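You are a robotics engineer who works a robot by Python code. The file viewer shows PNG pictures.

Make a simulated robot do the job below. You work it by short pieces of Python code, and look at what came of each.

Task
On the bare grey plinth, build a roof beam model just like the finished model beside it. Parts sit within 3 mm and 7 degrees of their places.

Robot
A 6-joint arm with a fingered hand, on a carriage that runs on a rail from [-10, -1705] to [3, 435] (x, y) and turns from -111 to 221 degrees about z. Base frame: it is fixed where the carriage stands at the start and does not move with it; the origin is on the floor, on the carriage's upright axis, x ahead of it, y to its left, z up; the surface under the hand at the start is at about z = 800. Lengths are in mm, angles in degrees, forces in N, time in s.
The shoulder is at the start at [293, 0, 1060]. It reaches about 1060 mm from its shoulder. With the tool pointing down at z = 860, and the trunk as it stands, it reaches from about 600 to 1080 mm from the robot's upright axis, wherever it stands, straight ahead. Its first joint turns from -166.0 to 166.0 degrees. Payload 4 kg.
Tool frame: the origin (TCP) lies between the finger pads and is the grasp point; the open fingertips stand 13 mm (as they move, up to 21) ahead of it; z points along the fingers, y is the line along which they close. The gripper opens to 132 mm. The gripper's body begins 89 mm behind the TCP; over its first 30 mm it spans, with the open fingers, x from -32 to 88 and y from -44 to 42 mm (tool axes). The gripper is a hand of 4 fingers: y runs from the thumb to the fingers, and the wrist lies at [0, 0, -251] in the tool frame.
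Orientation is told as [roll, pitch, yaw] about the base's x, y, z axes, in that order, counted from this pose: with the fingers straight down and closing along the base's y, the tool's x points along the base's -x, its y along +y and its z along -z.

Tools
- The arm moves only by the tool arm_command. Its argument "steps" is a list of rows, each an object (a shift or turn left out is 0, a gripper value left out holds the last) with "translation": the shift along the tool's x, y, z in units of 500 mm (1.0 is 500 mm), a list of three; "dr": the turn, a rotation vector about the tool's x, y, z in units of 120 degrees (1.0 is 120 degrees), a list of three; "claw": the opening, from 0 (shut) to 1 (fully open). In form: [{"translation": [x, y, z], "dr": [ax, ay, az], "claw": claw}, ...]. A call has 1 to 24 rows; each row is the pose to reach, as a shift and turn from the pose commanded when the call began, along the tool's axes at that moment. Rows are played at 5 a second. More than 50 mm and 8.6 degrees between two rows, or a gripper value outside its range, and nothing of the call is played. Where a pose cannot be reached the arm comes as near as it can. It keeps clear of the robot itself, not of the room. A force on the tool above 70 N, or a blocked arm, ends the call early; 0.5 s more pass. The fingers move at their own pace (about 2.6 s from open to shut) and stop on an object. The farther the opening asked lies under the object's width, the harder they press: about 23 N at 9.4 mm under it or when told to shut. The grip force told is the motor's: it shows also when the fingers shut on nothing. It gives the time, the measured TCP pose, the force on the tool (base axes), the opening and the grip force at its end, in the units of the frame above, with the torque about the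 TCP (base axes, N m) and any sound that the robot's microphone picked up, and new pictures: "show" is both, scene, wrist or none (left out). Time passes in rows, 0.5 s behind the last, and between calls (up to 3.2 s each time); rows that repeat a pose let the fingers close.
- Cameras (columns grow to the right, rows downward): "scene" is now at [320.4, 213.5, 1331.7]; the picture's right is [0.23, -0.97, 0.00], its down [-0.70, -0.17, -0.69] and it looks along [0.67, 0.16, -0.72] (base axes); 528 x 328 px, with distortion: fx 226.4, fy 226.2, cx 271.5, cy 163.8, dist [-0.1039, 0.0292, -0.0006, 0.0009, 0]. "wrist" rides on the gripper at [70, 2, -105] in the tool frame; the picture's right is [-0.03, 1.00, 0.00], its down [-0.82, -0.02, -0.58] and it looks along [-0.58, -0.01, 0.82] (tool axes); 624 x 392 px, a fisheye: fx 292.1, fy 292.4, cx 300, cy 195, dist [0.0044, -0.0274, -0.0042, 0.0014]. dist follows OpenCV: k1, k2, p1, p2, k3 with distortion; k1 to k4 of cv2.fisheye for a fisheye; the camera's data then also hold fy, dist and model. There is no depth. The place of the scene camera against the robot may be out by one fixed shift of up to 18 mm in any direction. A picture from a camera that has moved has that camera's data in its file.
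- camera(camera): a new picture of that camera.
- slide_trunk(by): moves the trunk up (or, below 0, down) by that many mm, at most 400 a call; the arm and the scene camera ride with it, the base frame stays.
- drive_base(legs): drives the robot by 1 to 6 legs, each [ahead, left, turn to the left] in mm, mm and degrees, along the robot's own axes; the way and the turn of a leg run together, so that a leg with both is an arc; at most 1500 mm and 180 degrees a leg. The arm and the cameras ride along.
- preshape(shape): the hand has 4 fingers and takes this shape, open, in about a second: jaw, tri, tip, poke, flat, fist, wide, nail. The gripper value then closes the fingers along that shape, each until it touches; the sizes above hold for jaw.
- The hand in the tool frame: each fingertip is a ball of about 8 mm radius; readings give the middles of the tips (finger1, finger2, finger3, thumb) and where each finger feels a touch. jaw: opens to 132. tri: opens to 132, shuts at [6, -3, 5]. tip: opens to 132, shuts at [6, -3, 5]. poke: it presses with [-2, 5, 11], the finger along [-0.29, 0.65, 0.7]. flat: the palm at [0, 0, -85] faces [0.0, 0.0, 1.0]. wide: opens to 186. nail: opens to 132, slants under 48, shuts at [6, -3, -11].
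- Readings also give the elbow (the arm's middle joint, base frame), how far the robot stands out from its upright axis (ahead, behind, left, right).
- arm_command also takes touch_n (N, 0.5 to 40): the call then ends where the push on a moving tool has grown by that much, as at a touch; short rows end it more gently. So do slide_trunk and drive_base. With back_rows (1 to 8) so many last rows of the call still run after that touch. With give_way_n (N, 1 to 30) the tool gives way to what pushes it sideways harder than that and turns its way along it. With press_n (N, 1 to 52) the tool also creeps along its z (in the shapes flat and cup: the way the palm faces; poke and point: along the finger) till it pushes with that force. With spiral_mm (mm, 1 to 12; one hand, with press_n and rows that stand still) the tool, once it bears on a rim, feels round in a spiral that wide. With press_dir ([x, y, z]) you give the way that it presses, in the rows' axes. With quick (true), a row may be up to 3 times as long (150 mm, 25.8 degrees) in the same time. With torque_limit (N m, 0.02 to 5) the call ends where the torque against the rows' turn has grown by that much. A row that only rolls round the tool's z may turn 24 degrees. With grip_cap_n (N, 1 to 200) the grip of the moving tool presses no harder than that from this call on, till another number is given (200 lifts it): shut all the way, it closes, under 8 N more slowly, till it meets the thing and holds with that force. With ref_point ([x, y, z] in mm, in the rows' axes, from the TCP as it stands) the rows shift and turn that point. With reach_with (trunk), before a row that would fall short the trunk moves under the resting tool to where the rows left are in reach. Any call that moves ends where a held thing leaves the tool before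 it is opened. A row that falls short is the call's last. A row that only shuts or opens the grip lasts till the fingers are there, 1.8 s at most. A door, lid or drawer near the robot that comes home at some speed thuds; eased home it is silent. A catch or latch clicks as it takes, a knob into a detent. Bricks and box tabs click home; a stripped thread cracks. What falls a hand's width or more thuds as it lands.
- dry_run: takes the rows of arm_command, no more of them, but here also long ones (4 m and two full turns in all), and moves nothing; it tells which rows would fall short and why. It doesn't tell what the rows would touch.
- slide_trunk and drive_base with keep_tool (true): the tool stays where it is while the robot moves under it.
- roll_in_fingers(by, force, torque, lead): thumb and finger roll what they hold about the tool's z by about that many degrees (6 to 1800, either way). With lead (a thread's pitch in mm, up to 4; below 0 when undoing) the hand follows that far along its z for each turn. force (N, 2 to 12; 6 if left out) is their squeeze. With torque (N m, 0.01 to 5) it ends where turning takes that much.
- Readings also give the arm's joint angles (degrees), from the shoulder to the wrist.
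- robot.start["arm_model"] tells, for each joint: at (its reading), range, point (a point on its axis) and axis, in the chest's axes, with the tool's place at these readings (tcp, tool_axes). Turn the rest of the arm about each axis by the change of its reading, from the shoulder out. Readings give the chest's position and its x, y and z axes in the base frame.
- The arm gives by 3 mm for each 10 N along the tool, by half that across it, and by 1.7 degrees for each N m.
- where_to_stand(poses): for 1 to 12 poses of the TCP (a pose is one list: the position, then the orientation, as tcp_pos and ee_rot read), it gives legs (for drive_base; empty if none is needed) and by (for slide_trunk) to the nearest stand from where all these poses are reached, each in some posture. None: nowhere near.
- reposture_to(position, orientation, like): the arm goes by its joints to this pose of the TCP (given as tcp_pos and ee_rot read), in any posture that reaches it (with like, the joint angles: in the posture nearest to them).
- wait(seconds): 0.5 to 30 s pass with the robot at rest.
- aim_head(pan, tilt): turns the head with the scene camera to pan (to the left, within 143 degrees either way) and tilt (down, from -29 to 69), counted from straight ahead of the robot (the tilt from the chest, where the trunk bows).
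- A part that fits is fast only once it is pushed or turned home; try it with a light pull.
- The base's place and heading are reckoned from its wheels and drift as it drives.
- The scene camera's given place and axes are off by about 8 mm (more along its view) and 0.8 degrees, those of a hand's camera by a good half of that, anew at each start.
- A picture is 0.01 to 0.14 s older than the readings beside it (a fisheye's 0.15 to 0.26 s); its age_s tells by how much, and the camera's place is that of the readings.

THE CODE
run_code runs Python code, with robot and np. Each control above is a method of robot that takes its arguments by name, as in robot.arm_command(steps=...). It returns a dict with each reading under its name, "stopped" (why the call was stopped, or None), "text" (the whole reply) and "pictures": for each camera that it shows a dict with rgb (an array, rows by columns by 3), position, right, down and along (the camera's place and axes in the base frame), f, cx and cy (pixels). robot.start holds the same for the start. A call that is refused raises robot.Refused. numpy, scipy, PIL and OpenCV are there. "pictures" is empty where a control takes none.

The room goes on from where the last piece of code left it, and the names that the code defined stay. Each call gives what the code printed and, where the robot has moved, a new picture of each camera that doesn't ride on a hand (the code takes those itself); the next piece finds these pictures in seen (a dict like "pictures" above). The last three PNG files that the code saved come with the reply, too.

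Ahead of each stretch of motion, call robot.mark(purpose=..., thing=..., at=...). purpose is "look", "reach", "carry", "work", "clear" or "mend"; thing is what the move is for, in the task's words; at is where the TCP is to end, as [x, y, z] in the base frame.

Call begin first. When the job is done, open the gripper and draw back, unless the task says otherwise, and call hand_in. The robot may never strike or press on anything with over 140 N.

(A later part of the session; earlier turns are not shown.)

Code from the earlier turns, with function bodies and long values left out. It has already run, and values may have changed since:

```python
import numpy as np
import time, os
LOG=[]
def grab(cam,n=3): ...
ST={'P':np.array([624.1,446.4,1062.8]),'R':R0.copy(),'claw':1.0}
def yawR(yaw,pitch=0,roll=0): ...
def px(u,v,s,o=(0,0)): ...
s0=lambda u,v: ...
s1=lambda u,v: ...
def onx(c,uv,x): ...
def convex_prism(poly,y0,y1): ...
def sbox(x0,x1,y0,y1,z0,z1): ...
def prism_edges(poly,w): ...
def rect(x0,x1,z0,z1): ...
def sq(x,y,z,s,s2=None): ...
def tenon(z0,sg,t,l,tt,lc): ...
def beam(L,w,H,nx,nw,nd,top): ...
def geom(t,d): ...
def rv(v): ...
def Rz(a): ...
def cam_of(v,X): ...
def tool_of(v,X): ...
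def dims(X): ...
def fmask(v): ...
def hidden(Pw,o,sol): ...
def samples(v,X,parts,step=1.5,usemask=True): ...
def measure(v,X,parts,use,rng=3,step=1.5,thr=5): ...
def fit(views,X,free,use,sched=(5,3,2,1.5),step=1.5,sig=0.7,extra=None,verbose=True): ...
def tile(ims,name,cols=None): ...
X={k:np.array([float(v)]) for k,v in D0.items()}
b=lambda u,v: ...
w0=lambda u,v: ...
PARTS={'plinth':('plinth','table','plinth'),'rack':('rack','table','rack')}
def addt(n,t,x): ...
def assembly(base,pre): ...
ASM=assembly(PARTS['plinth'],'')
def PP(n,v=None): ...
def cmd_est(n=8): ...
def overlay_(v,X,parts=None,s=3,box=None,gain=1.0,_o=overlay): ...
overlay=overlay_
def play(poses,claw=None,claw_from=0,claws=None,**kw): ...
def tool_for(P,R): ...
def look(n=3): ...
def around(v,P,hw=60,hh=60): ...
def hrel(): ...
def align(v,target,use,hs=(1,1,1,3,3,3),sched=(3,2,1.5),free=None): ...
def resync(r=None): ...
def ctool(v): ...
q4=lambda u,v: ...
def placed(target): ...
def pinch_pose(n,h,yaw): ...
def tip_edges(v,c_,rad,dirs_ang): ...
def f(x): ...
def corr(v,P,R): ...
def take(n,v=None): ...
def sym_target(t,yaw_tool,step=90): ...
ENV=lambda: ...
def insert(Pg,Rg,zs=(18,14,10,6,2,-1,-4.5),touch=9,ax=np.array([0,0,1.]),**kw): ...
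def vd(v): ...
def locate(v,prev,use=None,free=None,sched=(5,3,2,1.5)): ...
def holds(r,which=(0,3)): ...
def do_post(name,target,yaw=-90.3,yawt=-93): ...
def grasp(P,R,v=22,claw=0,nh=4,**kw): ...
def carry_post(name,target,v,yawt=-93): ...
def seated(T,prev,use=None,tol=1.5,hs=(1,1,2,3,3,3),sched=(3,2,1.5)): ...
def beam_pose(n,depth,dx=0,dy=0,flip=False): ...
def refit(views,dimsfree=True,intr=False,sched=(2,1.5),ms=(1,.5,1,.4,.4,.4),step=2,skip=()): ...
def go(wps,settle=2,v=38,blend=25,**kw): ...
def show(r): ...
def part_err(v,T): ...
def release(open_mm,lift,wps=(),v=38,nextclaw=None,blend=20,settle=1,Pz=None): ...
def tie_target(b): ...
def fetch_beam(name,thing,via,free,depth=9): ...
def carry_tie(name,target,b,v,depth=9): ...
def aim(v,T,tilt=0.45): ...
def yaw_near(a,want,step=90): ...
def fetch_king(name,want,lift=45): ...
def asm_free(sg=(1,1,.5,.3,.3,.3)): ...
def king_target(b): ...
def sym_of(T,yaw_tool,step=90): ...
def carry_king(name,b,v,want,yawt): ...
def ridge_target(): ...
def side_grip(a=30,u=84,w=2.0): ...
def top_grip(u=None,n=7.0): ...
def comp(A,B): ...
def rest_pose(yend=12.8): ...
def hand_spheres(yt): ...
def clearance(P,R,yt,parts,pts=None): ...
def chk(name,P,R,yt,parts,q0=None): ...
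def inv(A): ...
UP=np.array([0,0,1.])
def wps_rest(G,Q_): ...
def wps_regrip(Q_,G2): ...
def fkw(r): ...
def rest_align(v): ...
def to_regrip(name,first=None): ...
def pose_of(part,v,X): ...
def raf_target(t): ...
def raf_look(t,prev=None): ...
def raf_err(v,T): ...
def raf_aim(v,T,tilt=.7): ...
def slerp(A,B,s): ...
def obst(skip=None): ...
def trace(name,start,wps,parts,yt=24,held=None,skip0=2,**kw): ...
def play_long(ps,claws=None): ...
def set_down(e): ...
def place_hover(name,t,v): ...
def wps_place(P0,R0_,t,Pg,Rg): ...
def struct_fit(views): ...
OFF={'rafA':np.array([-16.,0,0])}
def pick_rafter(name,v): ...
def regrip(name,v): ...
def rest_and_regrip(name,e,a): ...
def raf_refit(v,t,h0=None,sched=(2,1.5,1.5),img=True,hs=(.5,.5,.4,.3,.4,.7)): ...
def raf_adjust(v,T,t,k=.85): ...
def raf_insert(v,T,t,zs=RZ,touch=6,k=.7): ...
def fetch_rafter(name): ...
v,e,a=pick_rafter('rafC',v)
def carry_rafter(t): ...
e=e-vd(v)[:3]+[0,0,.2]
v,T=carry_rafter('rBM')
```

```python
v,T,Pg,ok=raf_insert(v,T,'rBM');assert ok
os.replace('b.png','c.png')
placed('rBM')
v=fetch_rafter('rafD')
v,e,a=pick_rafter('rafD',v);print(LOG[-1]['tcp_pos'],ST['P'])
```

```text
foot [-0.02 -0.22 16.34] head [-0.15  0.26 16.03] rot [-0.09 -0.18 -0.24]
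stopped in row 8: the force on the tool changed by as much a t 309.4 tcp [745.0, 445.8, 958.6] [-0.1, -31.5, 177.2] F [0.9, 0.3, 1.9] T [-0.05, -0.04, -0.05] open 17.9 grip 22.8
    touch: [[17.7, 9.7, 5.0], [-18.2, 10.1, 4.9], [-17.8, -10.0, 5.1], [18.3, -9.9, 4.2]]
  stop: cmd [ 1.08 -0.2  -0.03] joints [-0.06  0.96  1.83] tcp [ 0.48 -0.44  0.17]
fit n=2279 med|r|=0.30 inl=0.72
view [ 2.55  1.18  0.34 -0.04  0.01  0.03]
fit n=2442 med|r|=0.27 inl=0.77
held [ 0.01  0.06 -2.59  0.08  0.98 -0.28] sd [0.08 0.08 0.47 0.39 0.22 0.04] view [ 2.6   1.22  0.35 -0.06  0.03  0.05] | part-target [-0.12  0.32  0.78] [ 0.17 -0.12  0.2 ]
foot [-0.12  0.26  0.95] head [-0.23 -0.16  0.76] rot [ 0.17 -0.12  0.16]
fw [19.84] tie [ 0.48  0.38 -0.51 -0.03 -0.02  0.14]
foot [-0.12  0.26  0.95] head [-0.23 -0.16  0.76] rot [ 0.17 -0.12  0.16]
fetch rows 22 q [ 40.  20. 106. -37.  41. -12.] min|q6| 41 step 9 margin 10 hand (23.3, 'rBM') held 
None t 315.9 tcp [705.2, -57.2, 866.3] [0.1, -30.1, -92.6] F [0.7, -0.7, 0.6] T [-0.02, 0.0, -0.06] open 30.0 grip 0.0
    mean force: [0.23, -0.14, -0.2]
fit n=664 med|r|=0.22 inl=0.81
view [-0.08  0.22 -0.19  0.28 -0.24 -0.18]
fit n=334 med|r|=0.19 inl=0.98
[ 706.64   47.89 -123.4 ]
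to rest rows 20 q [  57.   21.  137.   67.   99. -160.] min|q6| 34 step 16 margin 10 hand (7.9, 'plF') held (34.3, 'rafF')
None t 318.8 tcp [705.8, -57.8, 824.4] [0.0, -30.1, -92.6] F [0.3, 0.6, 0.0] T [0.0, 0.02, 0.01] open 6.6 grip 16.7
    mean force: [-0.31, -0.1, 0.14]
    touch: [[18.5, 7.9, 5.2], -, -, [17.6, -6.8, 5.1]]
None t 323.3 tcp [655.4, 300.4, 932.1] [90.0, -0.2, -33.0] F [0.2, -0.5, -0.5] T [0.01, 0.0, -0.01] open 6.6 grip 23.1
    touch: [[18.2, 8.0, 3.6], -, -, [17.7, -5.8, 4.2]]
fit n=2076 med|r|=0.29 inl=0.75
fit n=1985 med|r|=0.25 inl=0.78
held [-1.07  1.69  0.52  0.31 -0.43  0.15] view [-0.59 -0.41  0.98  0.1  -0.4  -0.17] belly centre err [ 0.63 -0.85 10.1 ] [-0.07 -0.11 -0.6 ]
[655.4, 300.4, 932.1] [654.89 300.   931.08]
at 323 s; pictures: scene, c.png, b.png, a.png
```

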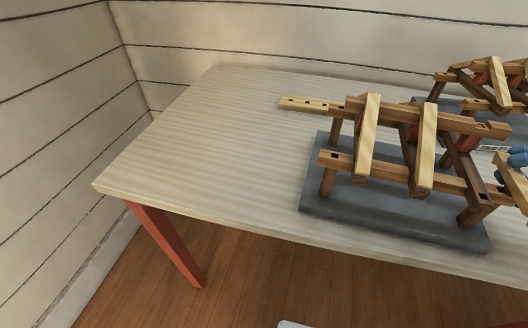

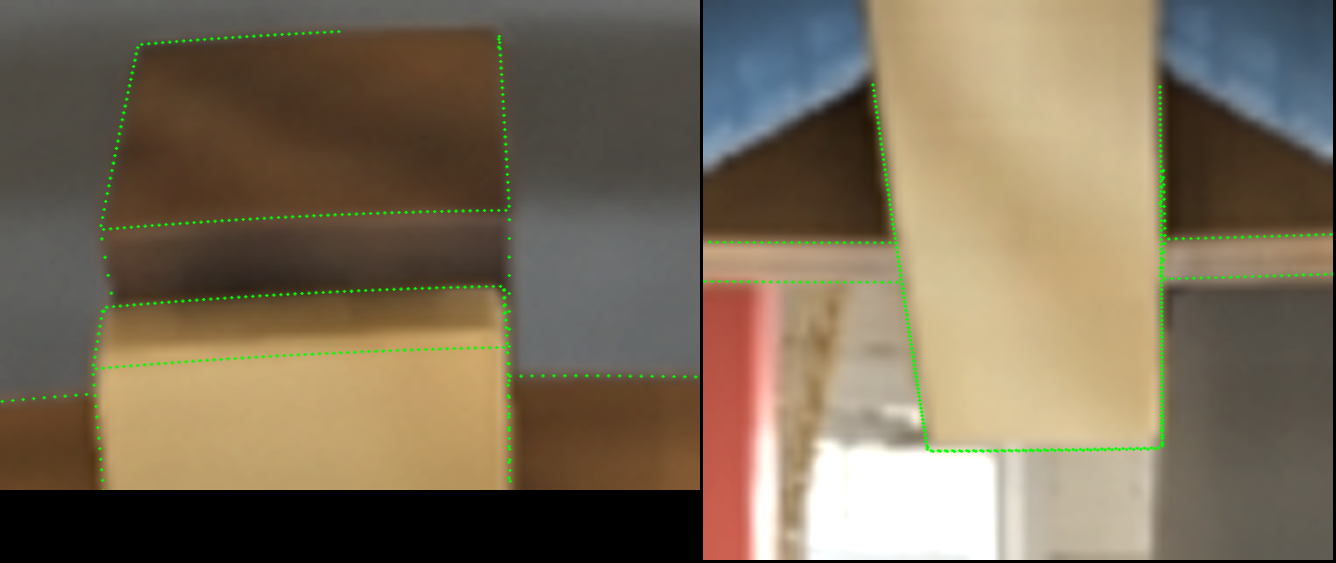

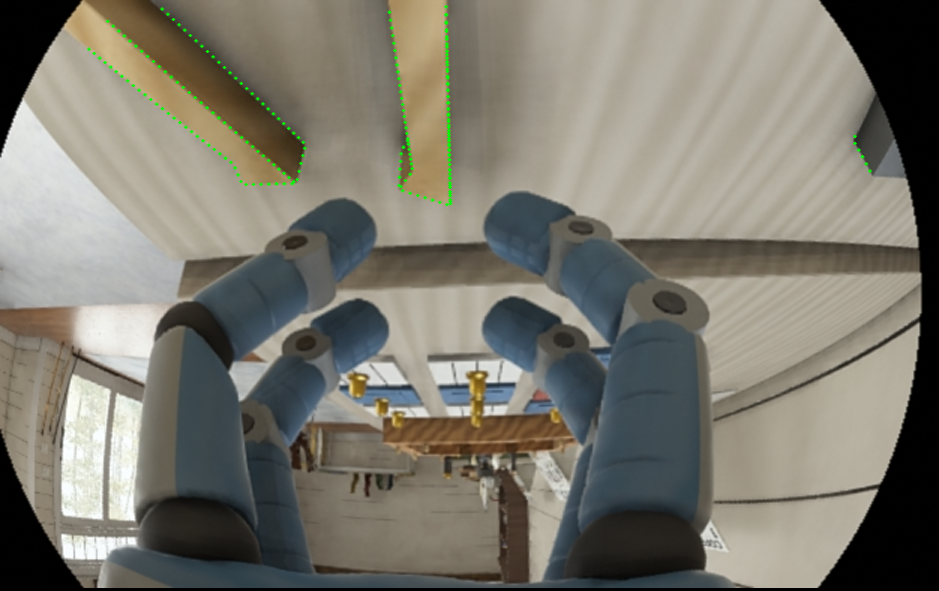

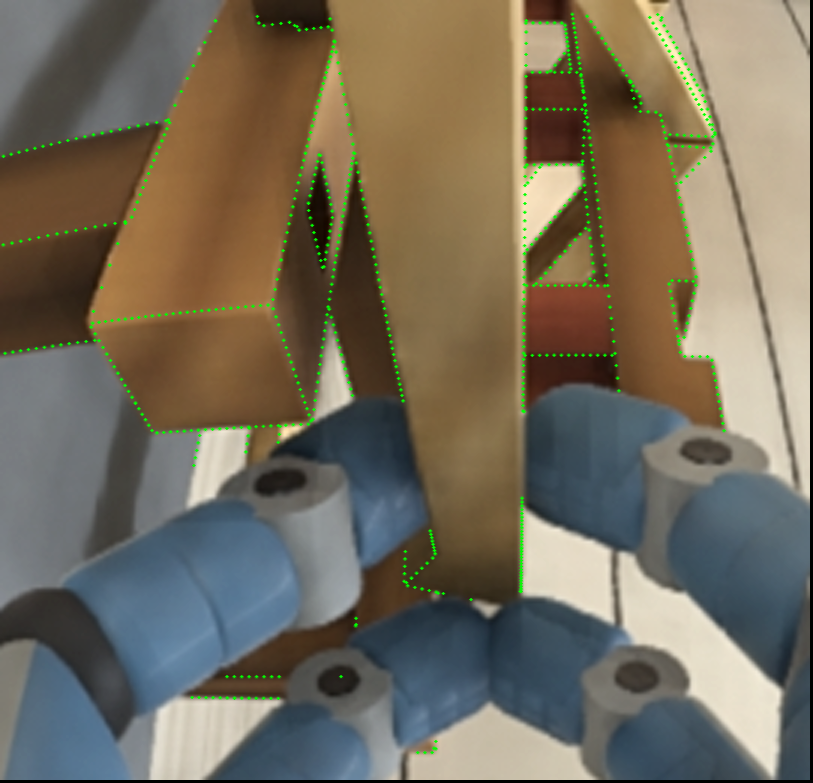

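```python
e=e-.4*vd(v)[:3]
rest_and_regrip('rafD',e,a)
v,T=carry_rafter('rBR')
```

```text
None t 324.6 tcp [655.6, 299.0, 922.0] [89.9, 0.0, -33.0] F [0.6, -0.3, 0.9] T [0.08, 0.01, 0.01] open 6.5 grip 22.9
    touch: [[19.6, 8.2, 4.0], -, -, [17.8, -5.6, 3.2]]
None t 329.8 tcp [608.2, 317.7, 961.0] [0.0, -0.3, -3.1] F [-0.8, 0.6, 0.3] T [-0.03, 0.02, 0.0] open 34.6 grip 0.1
    mean force: [0.73, 0.16, 0.03]
fit n=3374 med|r|=0.26 inl=0.79
view [ 0.22 -0.32  1.24 -0.05 -0.29 -0.14]
fit n=357 med|r|=0.21 inl=0.86
fit n=357 med|r|=0.19 inl=0.88
rest [ 0.15  0.35  0.42  0.03  0.02 -1.14] [0.12 0.1  0.32 0.44 0.26 0.04]
None t 332.9 tcp [606.8, 318.9, 928.8] [-0.1, 0.3, -4.1] F [0.0, -0.7, 0.2] T [0.0, -0.03, 0.02] open 16.8 grip 23.2
    mean force: [-0.42, 0.03, -0.15]
    touch: [[18.9, 10.1, 5.5], [-18.1, 8.7, 5.2], [-18.7, -11.5, 4.5], [18.1, -10.1, 3.8]]
fit n=290 med|r|=0.27 inl=0.80
fit n=287 med|r|=0.22 inl=0.87
held [-0.13  1.78 -1.35  0.16  0.07  1.9 ] [19.81]
place rows 27 q [  4.  20.  89.  -1. 103.  87.] min|q6| 65 step 10 margin 6 hand (19.7, 'g') held (17.3, 'g')
None t 339.3 tcp [741.9, 361.5, 973.5] [-1.0, -30.6, 179.1] F [0.4, 1.5, -0.1] T [-0.01, -0.01, -0.03] open 16.8 grip 22.4
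    mean force: [0.64, 0.13, -0.66]
    touch: [[18.7, 10.3, 5.1], [-18.5, 9.4, 4.9], [-18.9, -10.7, 3.7], [18.8, -10.2, 4.2]]
fit n=2372 med|r|=0.28 inl=0.78
view [ 2.74  0.28  0.2   0.04  0.23 -0.34]
fit n=2521 med|r|=0.25 inl=0.82
held [ 0.04  1.81 -1.59  0.22  0.19  1.86] sd [0.05 0.05 0.27 0.27 0.13 0.03] view [ 2.77  0.3   0.25 -0.    0.23 -0.31] | part-target [ 0.19 -0.49 16.18] [ 0.07  0.11 -0.31]
foot [ 0.22 -0.09 16.11] head [ 0.32  0.02 16.31] rot [ 0.07  0.11 -0.09]
fw [19.76] tie [ 0.5   0.25 -0.36 -0.01 -0.01 -0.1 ]
at 339 s; pictures: scene, b.png, a.png
```

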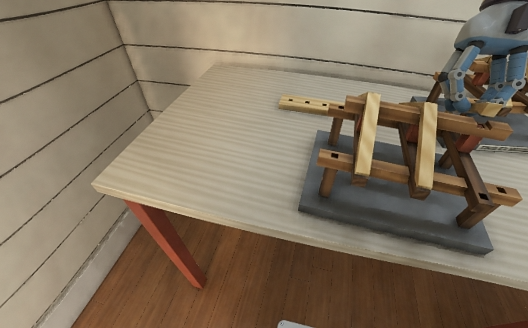

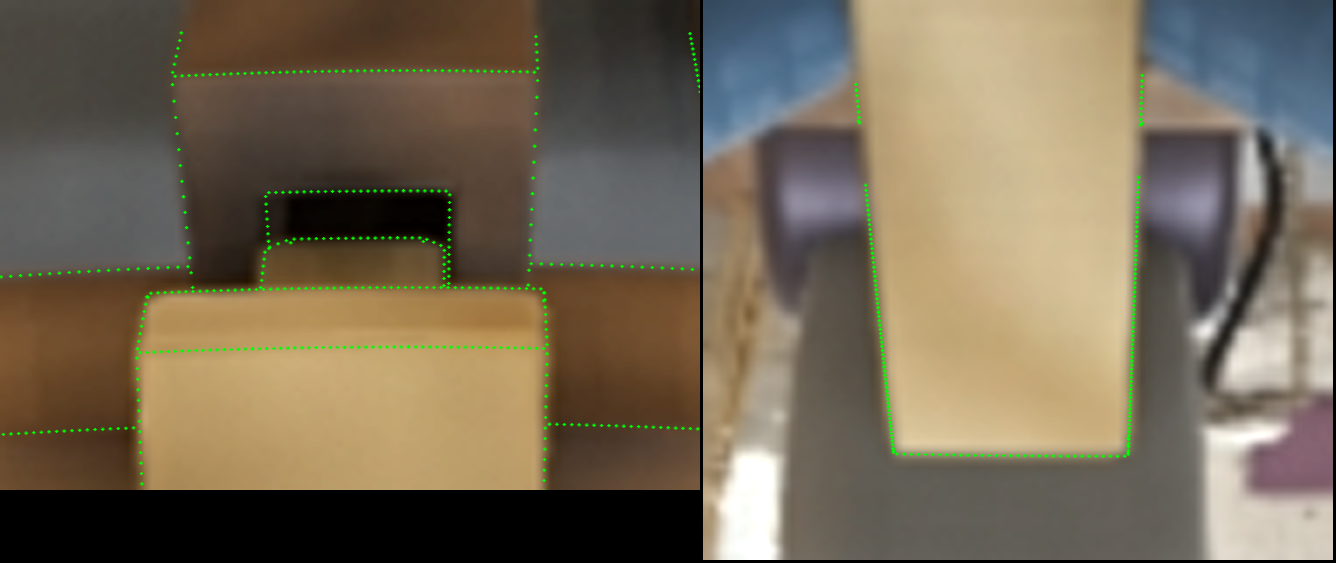

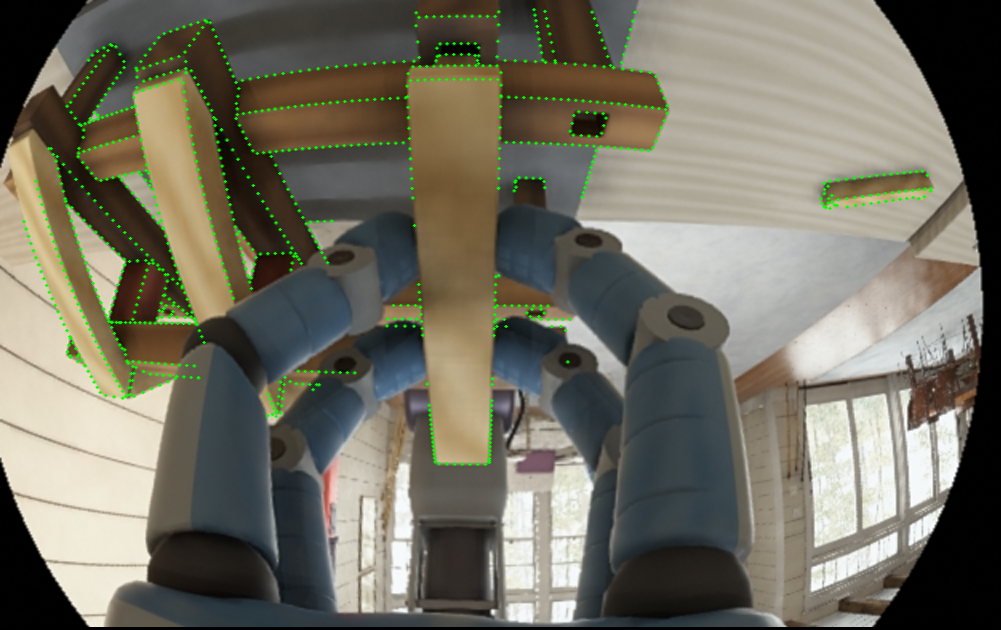

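```python
v,T,Pg,ok=raf_insert(v,T,'rBR'); print(ok)
```

```text
foot [ 0.22 -0.09 16.11] head [ 0.32  0.02 16.31] rot [ 0.07  0.11 -0.09]
stopped in row 8: the force on the tool changed by as much a t 341.6 tcp [740.9, 360.6, 958.2] [-1.0, -30.5, 179.2] F [0.6, -0.3, 1.9] T [-0.01, -0.03, 0.01] open 17.5 grip 22.6
    touch: [[18.3, 10.2, 5.1], [-18.2, 7.6, 4.8], [-18.9, -11.7, 3.7], [19.0, -10.0, 4.3]]
  stop: cmd [0.84 0.21 0.35] joints [0.37 0.27 1.59] tcp [ 0.91 -0.8   0.07]
fit n=2339 med|r|=0.31 inl=0.75
view [ 2.58  0.41  0.33  0.04 -0.   -0.28]
fit n=2474 med|r|=0.26 inl=0.78
held [ 0.11  2.01 -2.23  0.3   0.61  2.2 ] sd [0.07 0.07 0.4  0.37 0.18 0.03] view [ 2.62  0.44  0.35  0.02  0.01 -0.25] | part-target [ 0.4  -0.05  1.14] [-0.04 -0.53 -0.33]
foot [0.44 0.05 1.22] head [0.03 0.55 0.32] rot [-0.04 -0.53 -0.27]
fw [19.78] tie [ 0.45  0.17 -0.38 -0.01  0.02 -0.12]
foot [0.44 0.05 1.22] head [0.03 0.55 0.32] rot [-0.04 -0.53 -0.27]
True
at 342 s; pictures: scene, b.png
```

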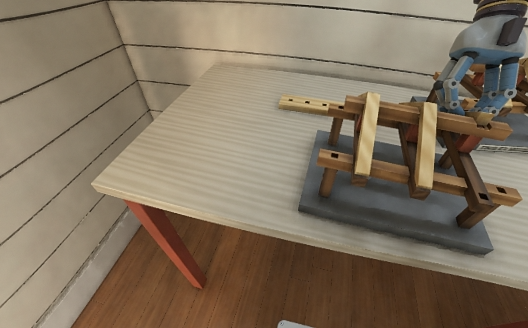

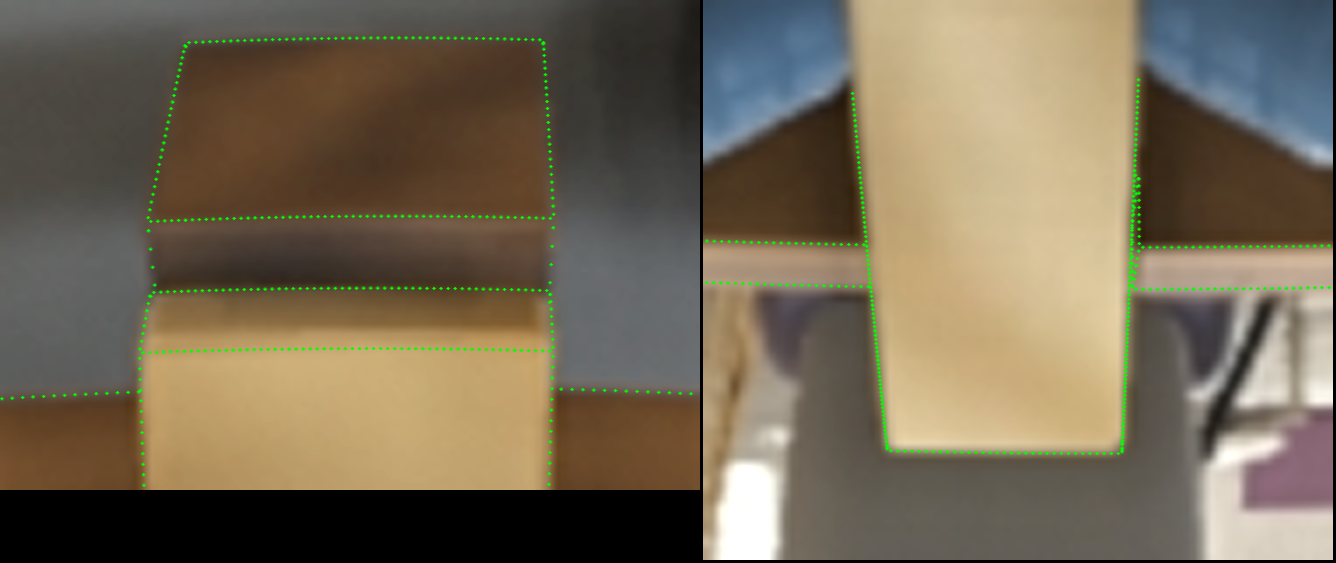

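```python
placed('rBR')
import inspect
print(PP('rafF'))
print(ST)
```

```text
(array([602.58,  57.46, 809.44]), array([[-0.17,  0.  ,  0.99],
       [-0.99, -0.  , -0.17],
       [ 0.  , -1.  ,  0.  ]]))
{'P': array([739.99, 361.4 , 958.48]), 'R': array([[ 0.86, -0.02, -0.51],
       [-0.01, -1.  ,  0.02],
       [-0.51, -0.01, -0.86]]), 'claw': 0.2727272727272727}
at 342 s; pictures: none, as the robot has not moved
```

```python
v=fetch_rafter('rafF')
```

```text
fetch rows 21 q [ 49.  10. 121. -25.  23. -49.] min|q6| 23 step 12 margin 11 hand (23.6, 'rafF') held 
None t 347.6 tcp [642.9, -41.4, 864.2] [0.3, -30.2, -69.3] F [-0.1, 0.8, 0.2] T [0.01, -0.02, 0.0] open 29.7 grip 0.2
    mean force: [0.07, -0.58, -0.23]
fit n=582 med|r|=0.15 inl=0.88
view [-1.03  0.54 -0.05 -0.01 -0.04 -0.24]
fit n=338 med|r|=0.21 inl=0.87
[602.81  57.07 -99.83]
at 348 s; pictures: scene, b.png
```

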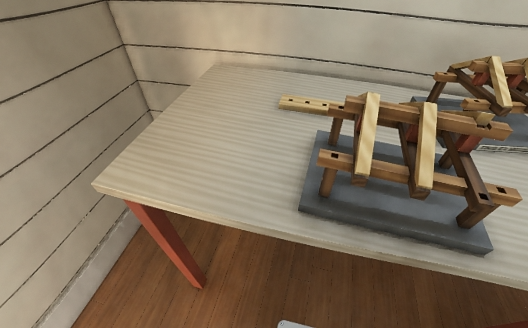

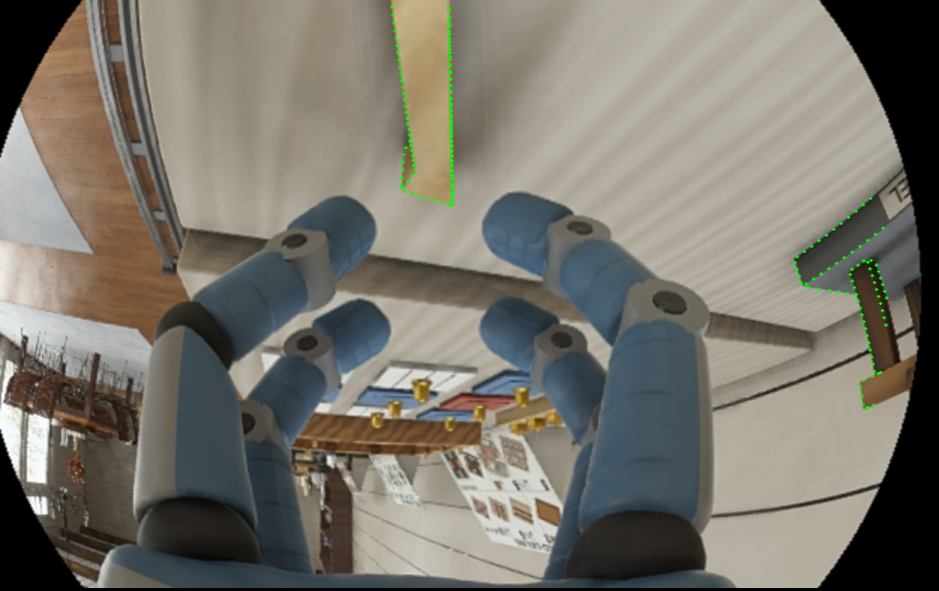

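```python
v,e,a=pick_rafter('rafF',v)
print(list(PARTS.keys()))
```

```text
to rest rows 18 q [  57.   21.  137.   67.   99. -160.] min|q6| 18 step 21 margin 10 hand (7.9, 'plF') held (35.1, 'plF')
None t 350.8 tcp [643.3, -42.0, 823.6] [0.3, -30.2, -69.3] F [0.7, -0.6, 0.6] T [-0.02, 0.03, 0.0] open 7.0 grip 22.9
    mean force: [-0.03, -0.21, 0.51]
    touch: [[19.0, 7.8, 4.0], -, -, [18.8, -6.4, 4.0]]
None t 355.1 tcp [655.3, 301.0, 930.2] [89.8, 0.0, -32.7] F [-1.2, 0.5, -1.3] T [-0.03, -0.03, -0.02] open 7.0 grip 22.9
    touch: [[18.9, 8.2, 4.4], -, -, [17.6, -6.1, 3.8]]
fit n=2220 med|r|=0.32 inl=0.71
fit n=2133 med|r|=0.28 inl=0.75
held [-0.9   2.7  -0.61  0.87 -0.24  0.88] view [-1.02  0.61 -0.75  0.04 -0.1  -0.  ] belly centre err [-0.71 -0.65  8.7 ] [-0.21  1.11 -0.24]
['plinth', 'rack', 'pBL', 'pBR', 'pFR', 'pFL', 'plB', 'plF', 'tR', 'tM', 'tL', 'kL', 'kM', 'kR', 'g', 'rFL', 'rFM', 'rBL', 'rBM', 'rBR']
at 355 s; pictures: scene, a.png
```

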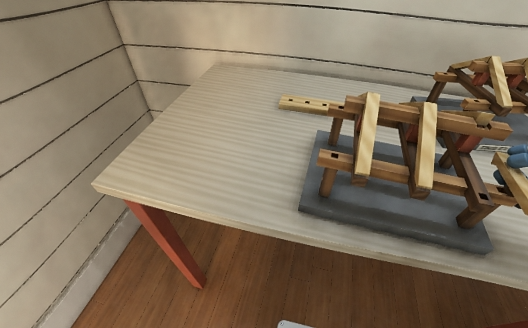

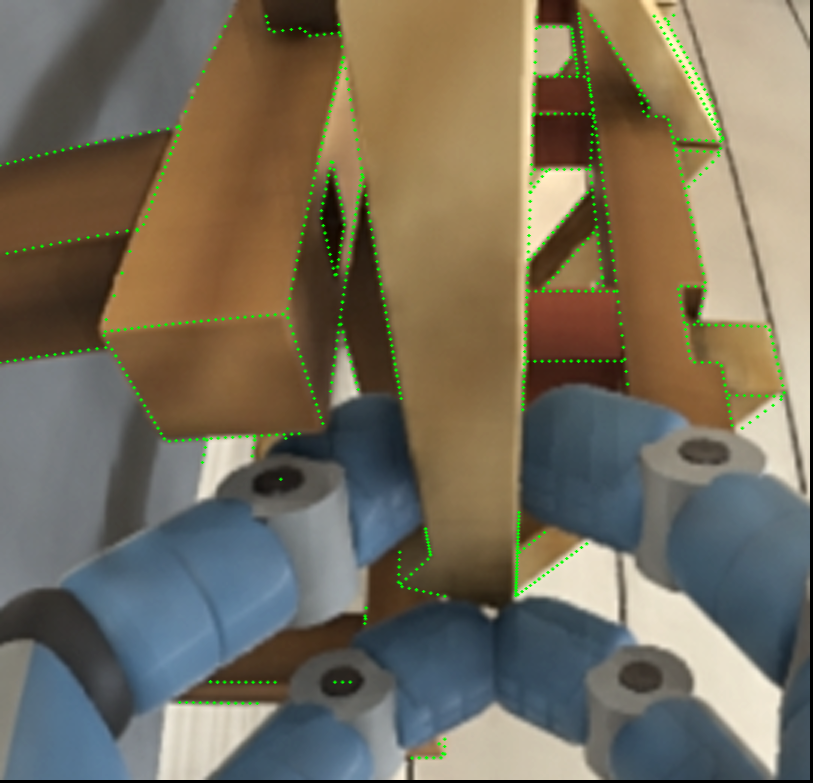

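```python
e=e-.4*vd(v)[:3];print(e)
rest_and_regrip('rafF',e,a)
```

```text
[-0.31 -0.89  9.  ]
None t 356.1 tcp [656.4, 300.9, 922.1] [89.8, 0.0, -32.7] F [0.5, 0.3, 0.8] T [0.03, 0.06, 0.02] open 7.1 grip 23.0
    touch: [[18.5, 7.7, 3.0], -, -, [17.3, -5.3, 4.2]]
None t 361.5 tcp [608.7, 317.0, 961.3] [-0.2, 0.1, -3.0] F [0.2, -0.5, -0.3] T [-0.01, -0.01, 0.02] open 33.5 grip 0.0
    mean force: [-0.16, 0.04, -0.14]
fit n=3258 med|r|=0.27 inl=0.76
view [ 1.35 -0.38  0.51 -0.06 -0.38 -0.05]
fit n=340 med|r|=0.21 inl=0.95
fit n=340 med|r|=0.22 inl=0.95
rest [ 0.66 -0.07  0.26  0.09 -0.08 -0.69] [0.12 0.11 0.32 0.45 0.26 0.05]
None t 364.4 tcp [607.7, 316.7, 927.8] [-0.2, 0.1, -3.5] F [-0.2, 0.7, -0.4] T [0.01, -0.02, 0.0] open 15.3 grip 22.9
    mean force: [0.04, -0.28, -0.11]
    touch: [[18.2, 11.1, 4.6], [-17.8, 11.1, 5.6], [-17.8, -9.1, 4.9], [18.2, -9.1, 4.6]]
fit n=253 med|r|=0.18 inl=0.76
fit n=258 med|r|=0.15 inl=0.85
held [ 0.03  1.8  -2.16 -0.03  0.15  0.14] [19.7]
at 364 s; pictures: scene
```

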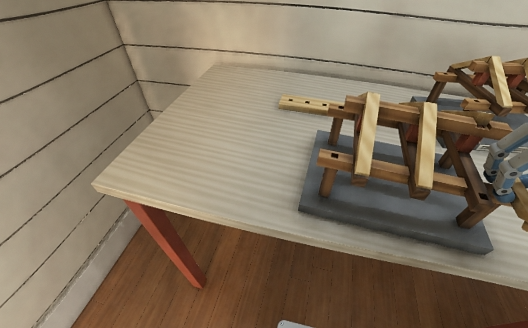

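```python
v,T=carry_rafter('rFR')
```

```text
place rows 8 q [  8. -32. 140.   3.  42. -96.] min|q6| 42 step 10 margin 7 hand (21.9, 'g') held (7.9, 'g')
None t 366.5 tcp [627.1, 366.6, 973.1] [-0.2, -30.8, -3.1] F [-0.8, 0.4, 0.1] T [0.0, -0.01, 0.01] open 15.3 grip 23.2
    mean force: [0.49, 0.15, -0.08]
    touch: [[18.1, 11.8, 6.1], [-17.6, 10.6, 5.4], [-18.0, -8.4, 5.4], [17.6, -9.4, 5.5]]
fit n=2825 med|r|=0.30 inl=0.77
view [ 0.56 -0.09  0.18 -0.31  0.08 -0.11]
fit n=3073 med|r|=0.26 inl=0.82
held [ 0.09  1.84 -2.49  0.01  0.42  0.28] sd [0.05 0.05 0.28 0.27 0.15 0.04] view [ 0.57 -0.12  0.14 -0.3   0.06 -0.1 ] | part-target [ 0.22 -0.16 16.42] [-0.25  0.32 -0.25]
foot [ 0.25 -0.62 16.42] head [ 0.53 -0.4  15.89] rot [-0.25  0.32  0.01]
fw [19.43] tie [ 0.39  0.51 -0.38 -0.03  0.02 -0.18]
at 367 s; pictures: scene, b.png, a.png
```

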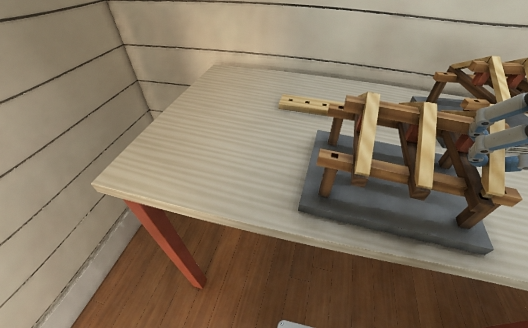

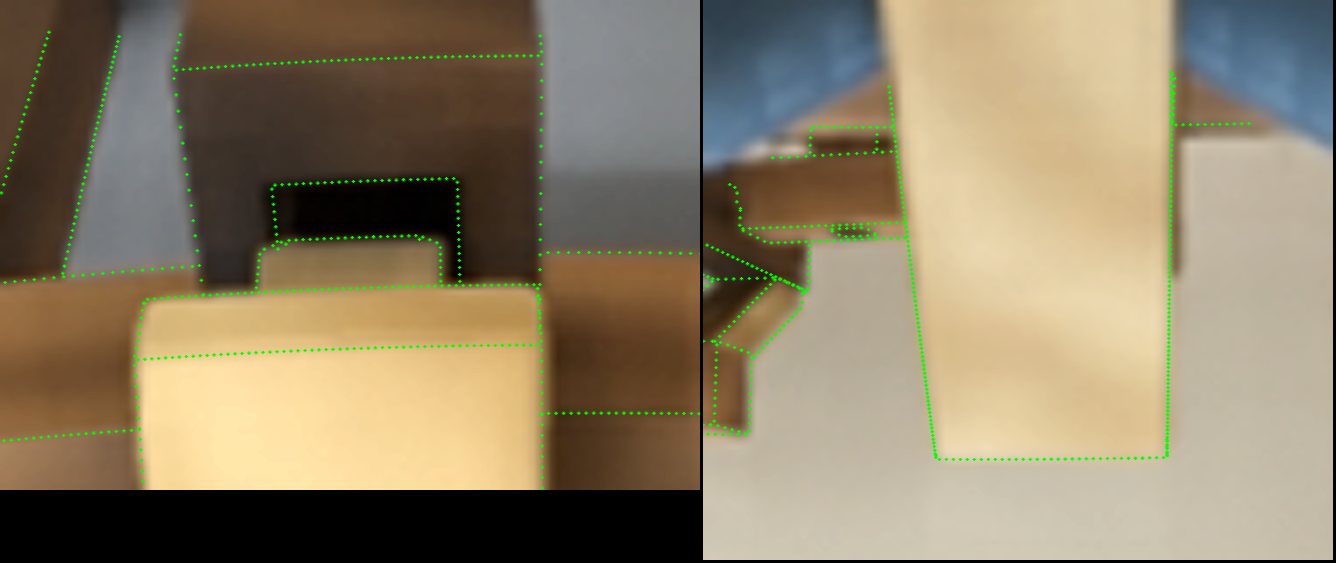

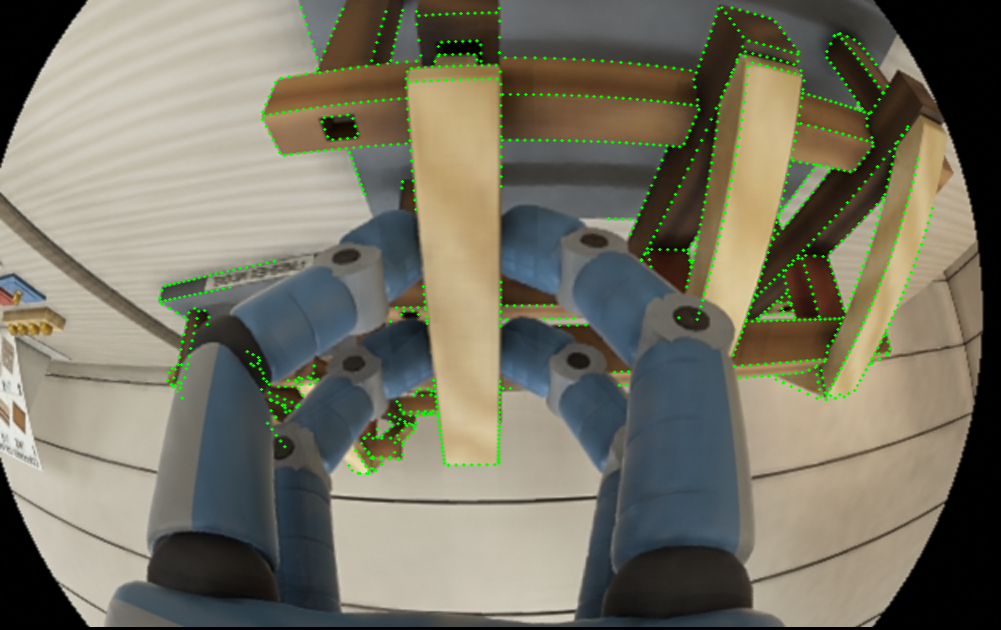

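```python
v,T,Pg,ok=raf_insert(v,T,'rFR'); print(ok)
```

```text
foot [ 0.25 -0.62 16.42] head [ 0.53 -0.4  15.89] rot [-0.25  0.32  0.01]
stopped in row 8: the force on the tool changed by as much a t 368.7 tcp [626.9, 367.2, 957.7] [-0.2, -30.8, -3.1] F [0.4, 0.0, 0.2] T [0.02, 0.05, 0.04] open 15.4 grip 23.1
    touch: [[18.0, 11.2, 4.4], [-18.2, 10.9, 5.8], [-17.6, -8.9, 4.9], [18.2, -9.1, 4.3]]
  stop: cmd [0.87 0.1  1.13] joints [0.1  0.99 1.72] tcp [0.88 0.23 0.37]
fit n=2755 med|r|=0.28 inl=0.77
view [ 0.8   0.32  0.05 -0.28  0.13 -0.03]
fit n=2998 med|r|=0.25 inl=0.82
held [ 0.14  1.95 -3.42  0.06  0.91  0.35] sd [0.07 0.07 0.42 0.39 0.22 0.04] view [ 0.83  0.31  0.05 -0.26  0.13 -0.02] | part-target [-0.31  0.34  1.87] [-0.19  0.88 -0.09]
foot [-0.56  0.36  1.8 ] head [0.16 0.37 0.32] rot [-0.19  0.88 -0.09]
fw [19.54] tie [ 0.62  0.51 -0.36 -0.04  0.05 -0.18]
foot [-0.56  0.36  1.8 ] head [0.16 0.37 0.32] rot [-0.19  0.88 -0.09]
True
at 369 s; pictures: scene, b.png
```

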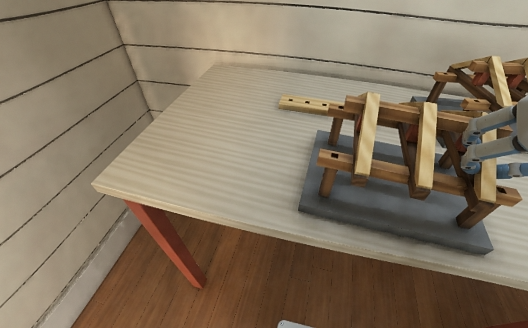

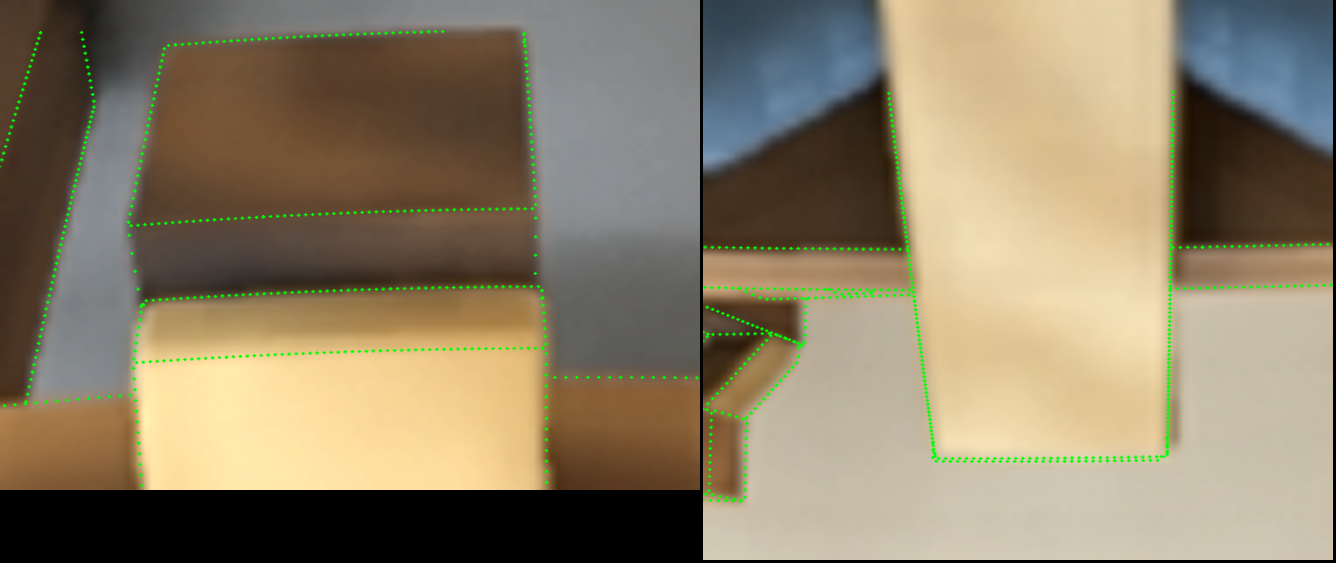

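```python
placed('rFR')
P0,R0_=ST['P'].copy(),ST['R'];back=P0-35*R0_[:,2]
for Pe,Re in [((615,350,1075),yawR(-3,-20)),((620,340,1080),yawR(-3,-10)),((630,330,1080),yawR(-3,0))]:
    wp=[(back,R0_),(np.array(Pe,float),Re)]
    ps,c1,c2,m,q=trace('clear',(P0,R0_),wp,obst(),25,v=38,w=7.8,blend=20)
print(R0_,yawR(-3,-30))
```

```text
clear rows 5 q [ 12. -28. 119.   3.  69. -99.] min|q6| 39 step 9 margin 5 hand (26.9, 'rFR') held 
clear rows 6 q [ 12. -21. 112.   2.  79. -99.] min|q6| 39 step 10 margin 5 hand (20.6, 'rFR') held 
clear rows 7 q [ 12. -14. 106.   0.  88. -99.] min|q6| 39 step 9 margin 5 hand (21.2, 'rFR') held 
[[-0.86  0.06  0.51]
 [ 0.05  1.   -0.03]
 [-0.51 -0.   -0.86]] [[-0.86  0.05  0.5 ]
 [ 0.05  1.   -0.03]
 [-0.5   0.   -0.87]]
at 369 s; pictures: none, as the robot has not moved
```

```python
Pe=np.array([625.,365,1080]);Re=yawR(-3,0)
ps,c1,c2,m,q=trace('clear',(P0,R0_),[(back,R0_),(Pe,Re)],obst(),50,v=38,w=7.8,blend=20);assert c1>10 and m>3
robot.mark(purpose='clear',thing='roof beam model',at=Pe.tolist())
r=release(34,-35*R0_[:,2],[(Pe,Re)],nextclaw=132,settle=4)
vF=look();locate(vF,np.zeros(6),sched=(4,3,2))
from PIL import Image
tile([overlay(vF,X,s=2.2,gain=1.)],'b.png')
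p=robot.camera(camera='wrist')['pictures']['wrist']['rgb'];Image.fromarray(p).resize((1372,862),Image.LANCZOS).save('a.png')
```

```text
clear rows 7 q [  6. -15. 107.   0.  88. -93.] min|q6| 39 step 10 margin 5 hand (21.4, 'rFM') held 
None t 372.4 tcp [626.6, 365.2, 1079.5] [0.1, 0.2, -3.2] F [0.4, 0.9, 0.4] T [-0.03, 0.03, -0.01] open 131.6 grip 0.0
    mean force: [0.04, -0.08, -0.14]
fit n=3787 med|r|=0.28 inl=0.83
view [ 1.   -0.28  0.92  0.29  0.1  -0.15]
at 372 s; pictures: scene, b.png, a.png
```

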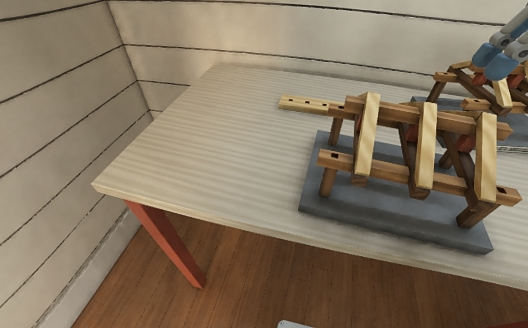

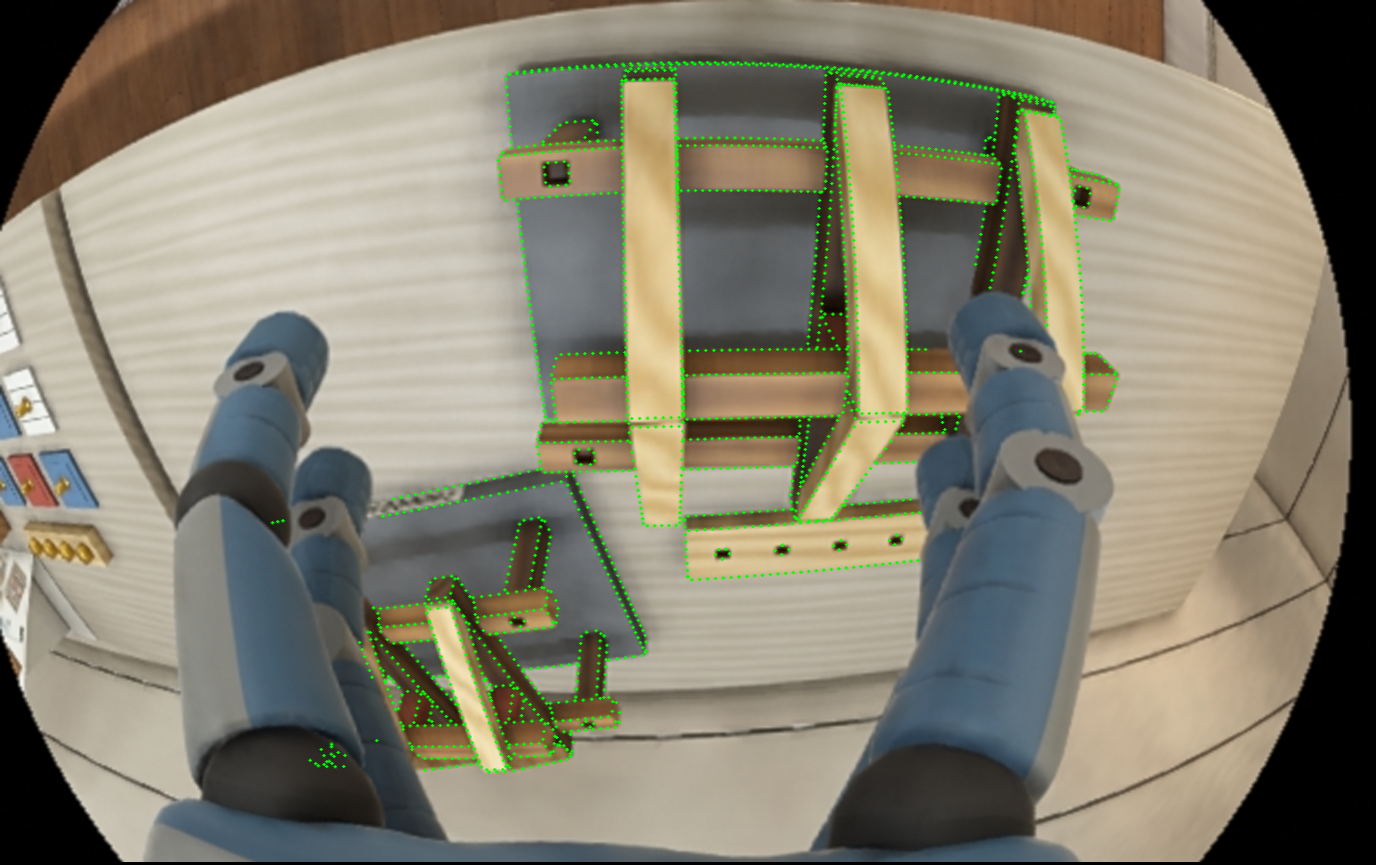

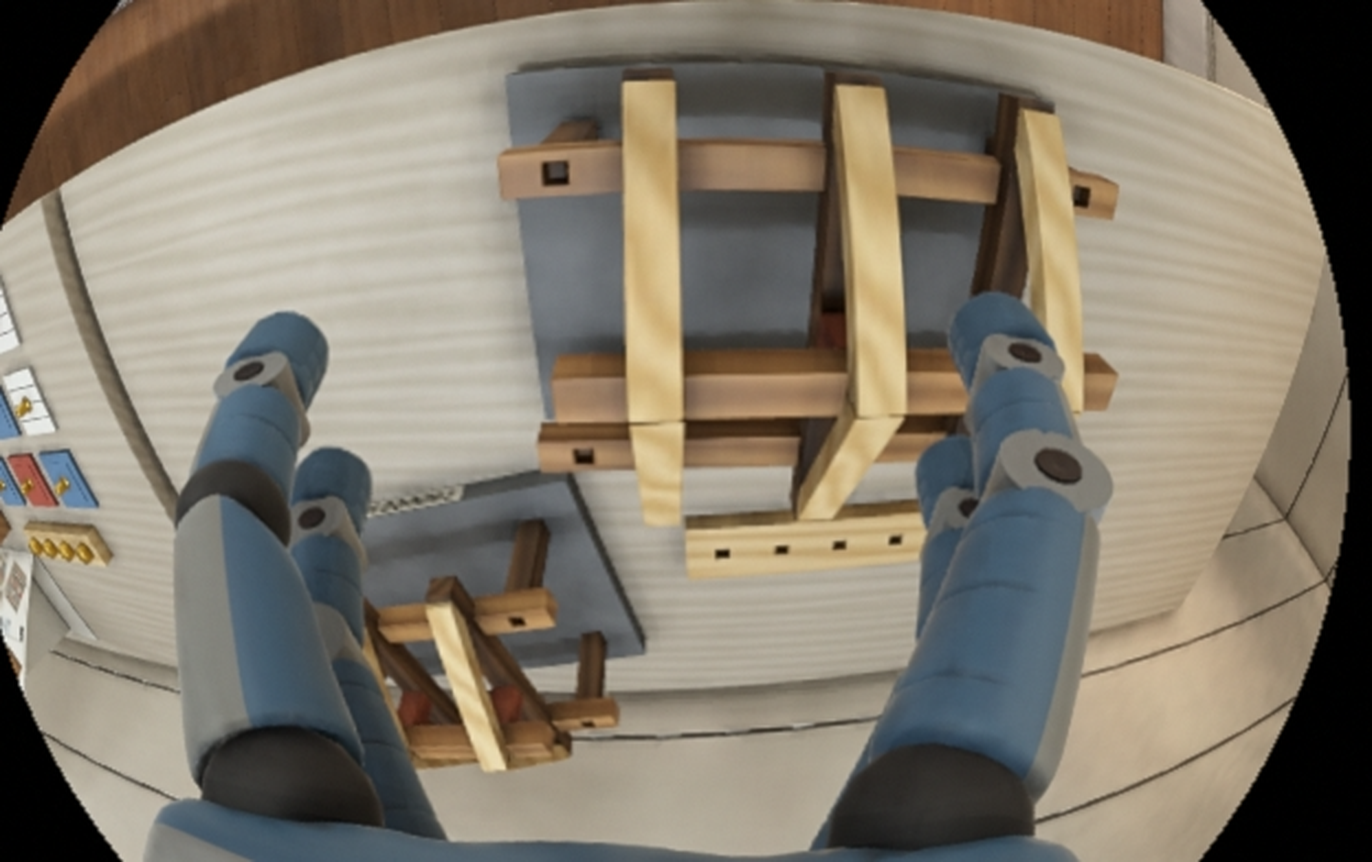

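```python
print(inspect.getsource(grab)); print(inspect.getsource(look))
try:
    vS=grab('scene')
    print(type(vS), vS.keys() if hasattr(vS,'keys') else '')
except Exception as ex: print(ex)
struct_fit([vF])
for n in PARTS:
    if n in ASM and (n[0]=='k' or n[:2] in('pF','pB')): print(n,X[PARTS[n][2]])
s=robot.camera(camera='scene')['pictures']['scene']['rgb']
Image.fromarray(s[30:270,270:528]).resize((258*5,240*5),Image.LANCZOS).save('a.png')
```

```text
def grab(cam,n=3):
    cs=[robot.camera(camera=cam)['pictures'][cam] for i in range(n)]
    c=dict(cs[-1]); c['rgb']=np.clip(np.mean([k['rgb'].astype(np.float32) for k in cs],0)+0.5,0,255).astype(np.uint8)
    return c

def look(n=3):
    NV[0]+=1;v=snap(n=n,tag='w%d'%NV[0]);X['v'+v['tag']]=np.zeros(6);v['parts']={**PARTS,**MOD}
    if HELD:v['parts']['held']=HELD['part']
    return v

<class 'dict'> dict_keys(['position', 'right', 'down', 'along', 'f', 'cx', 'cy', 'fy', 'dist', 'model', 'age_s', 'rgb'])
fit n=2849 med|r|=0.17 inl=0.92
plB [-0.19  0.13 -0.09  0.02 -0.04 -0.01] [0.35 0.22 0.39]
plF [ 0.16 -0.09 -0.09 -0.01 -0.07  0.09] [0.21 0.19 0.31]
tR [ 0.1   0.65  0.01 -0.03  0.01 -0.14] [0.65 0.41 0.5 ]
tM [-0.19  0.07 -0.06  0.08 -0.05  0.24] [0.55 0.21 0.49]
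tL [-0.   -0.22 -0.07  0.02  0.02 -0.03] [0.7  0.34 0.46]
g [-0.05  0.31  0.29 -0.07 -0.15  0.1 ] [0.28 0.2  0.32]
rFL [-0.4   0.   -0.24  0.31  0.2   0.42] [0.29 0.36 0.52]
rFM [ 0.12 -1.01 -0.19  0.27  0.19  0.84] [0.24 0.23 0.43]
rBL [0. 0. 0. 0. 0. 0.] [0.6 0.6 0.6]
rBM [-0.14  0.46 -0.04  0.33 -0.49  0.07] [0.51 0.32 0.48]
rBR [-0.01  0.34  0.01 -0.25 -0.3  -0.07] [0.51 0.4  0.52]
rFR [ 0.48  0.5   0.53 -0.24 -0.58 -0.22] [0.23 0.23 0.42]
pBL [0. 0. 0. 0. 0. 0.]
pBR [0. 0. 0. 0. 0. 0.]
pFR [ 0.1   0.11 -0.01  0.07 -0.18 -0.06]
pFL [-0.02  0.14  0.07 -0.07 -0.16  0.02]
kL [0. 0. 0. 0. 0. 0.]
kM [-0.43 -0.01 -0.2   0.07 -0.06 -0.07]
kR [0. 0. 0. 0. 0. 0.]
at 372 s; pictures: a.png
```

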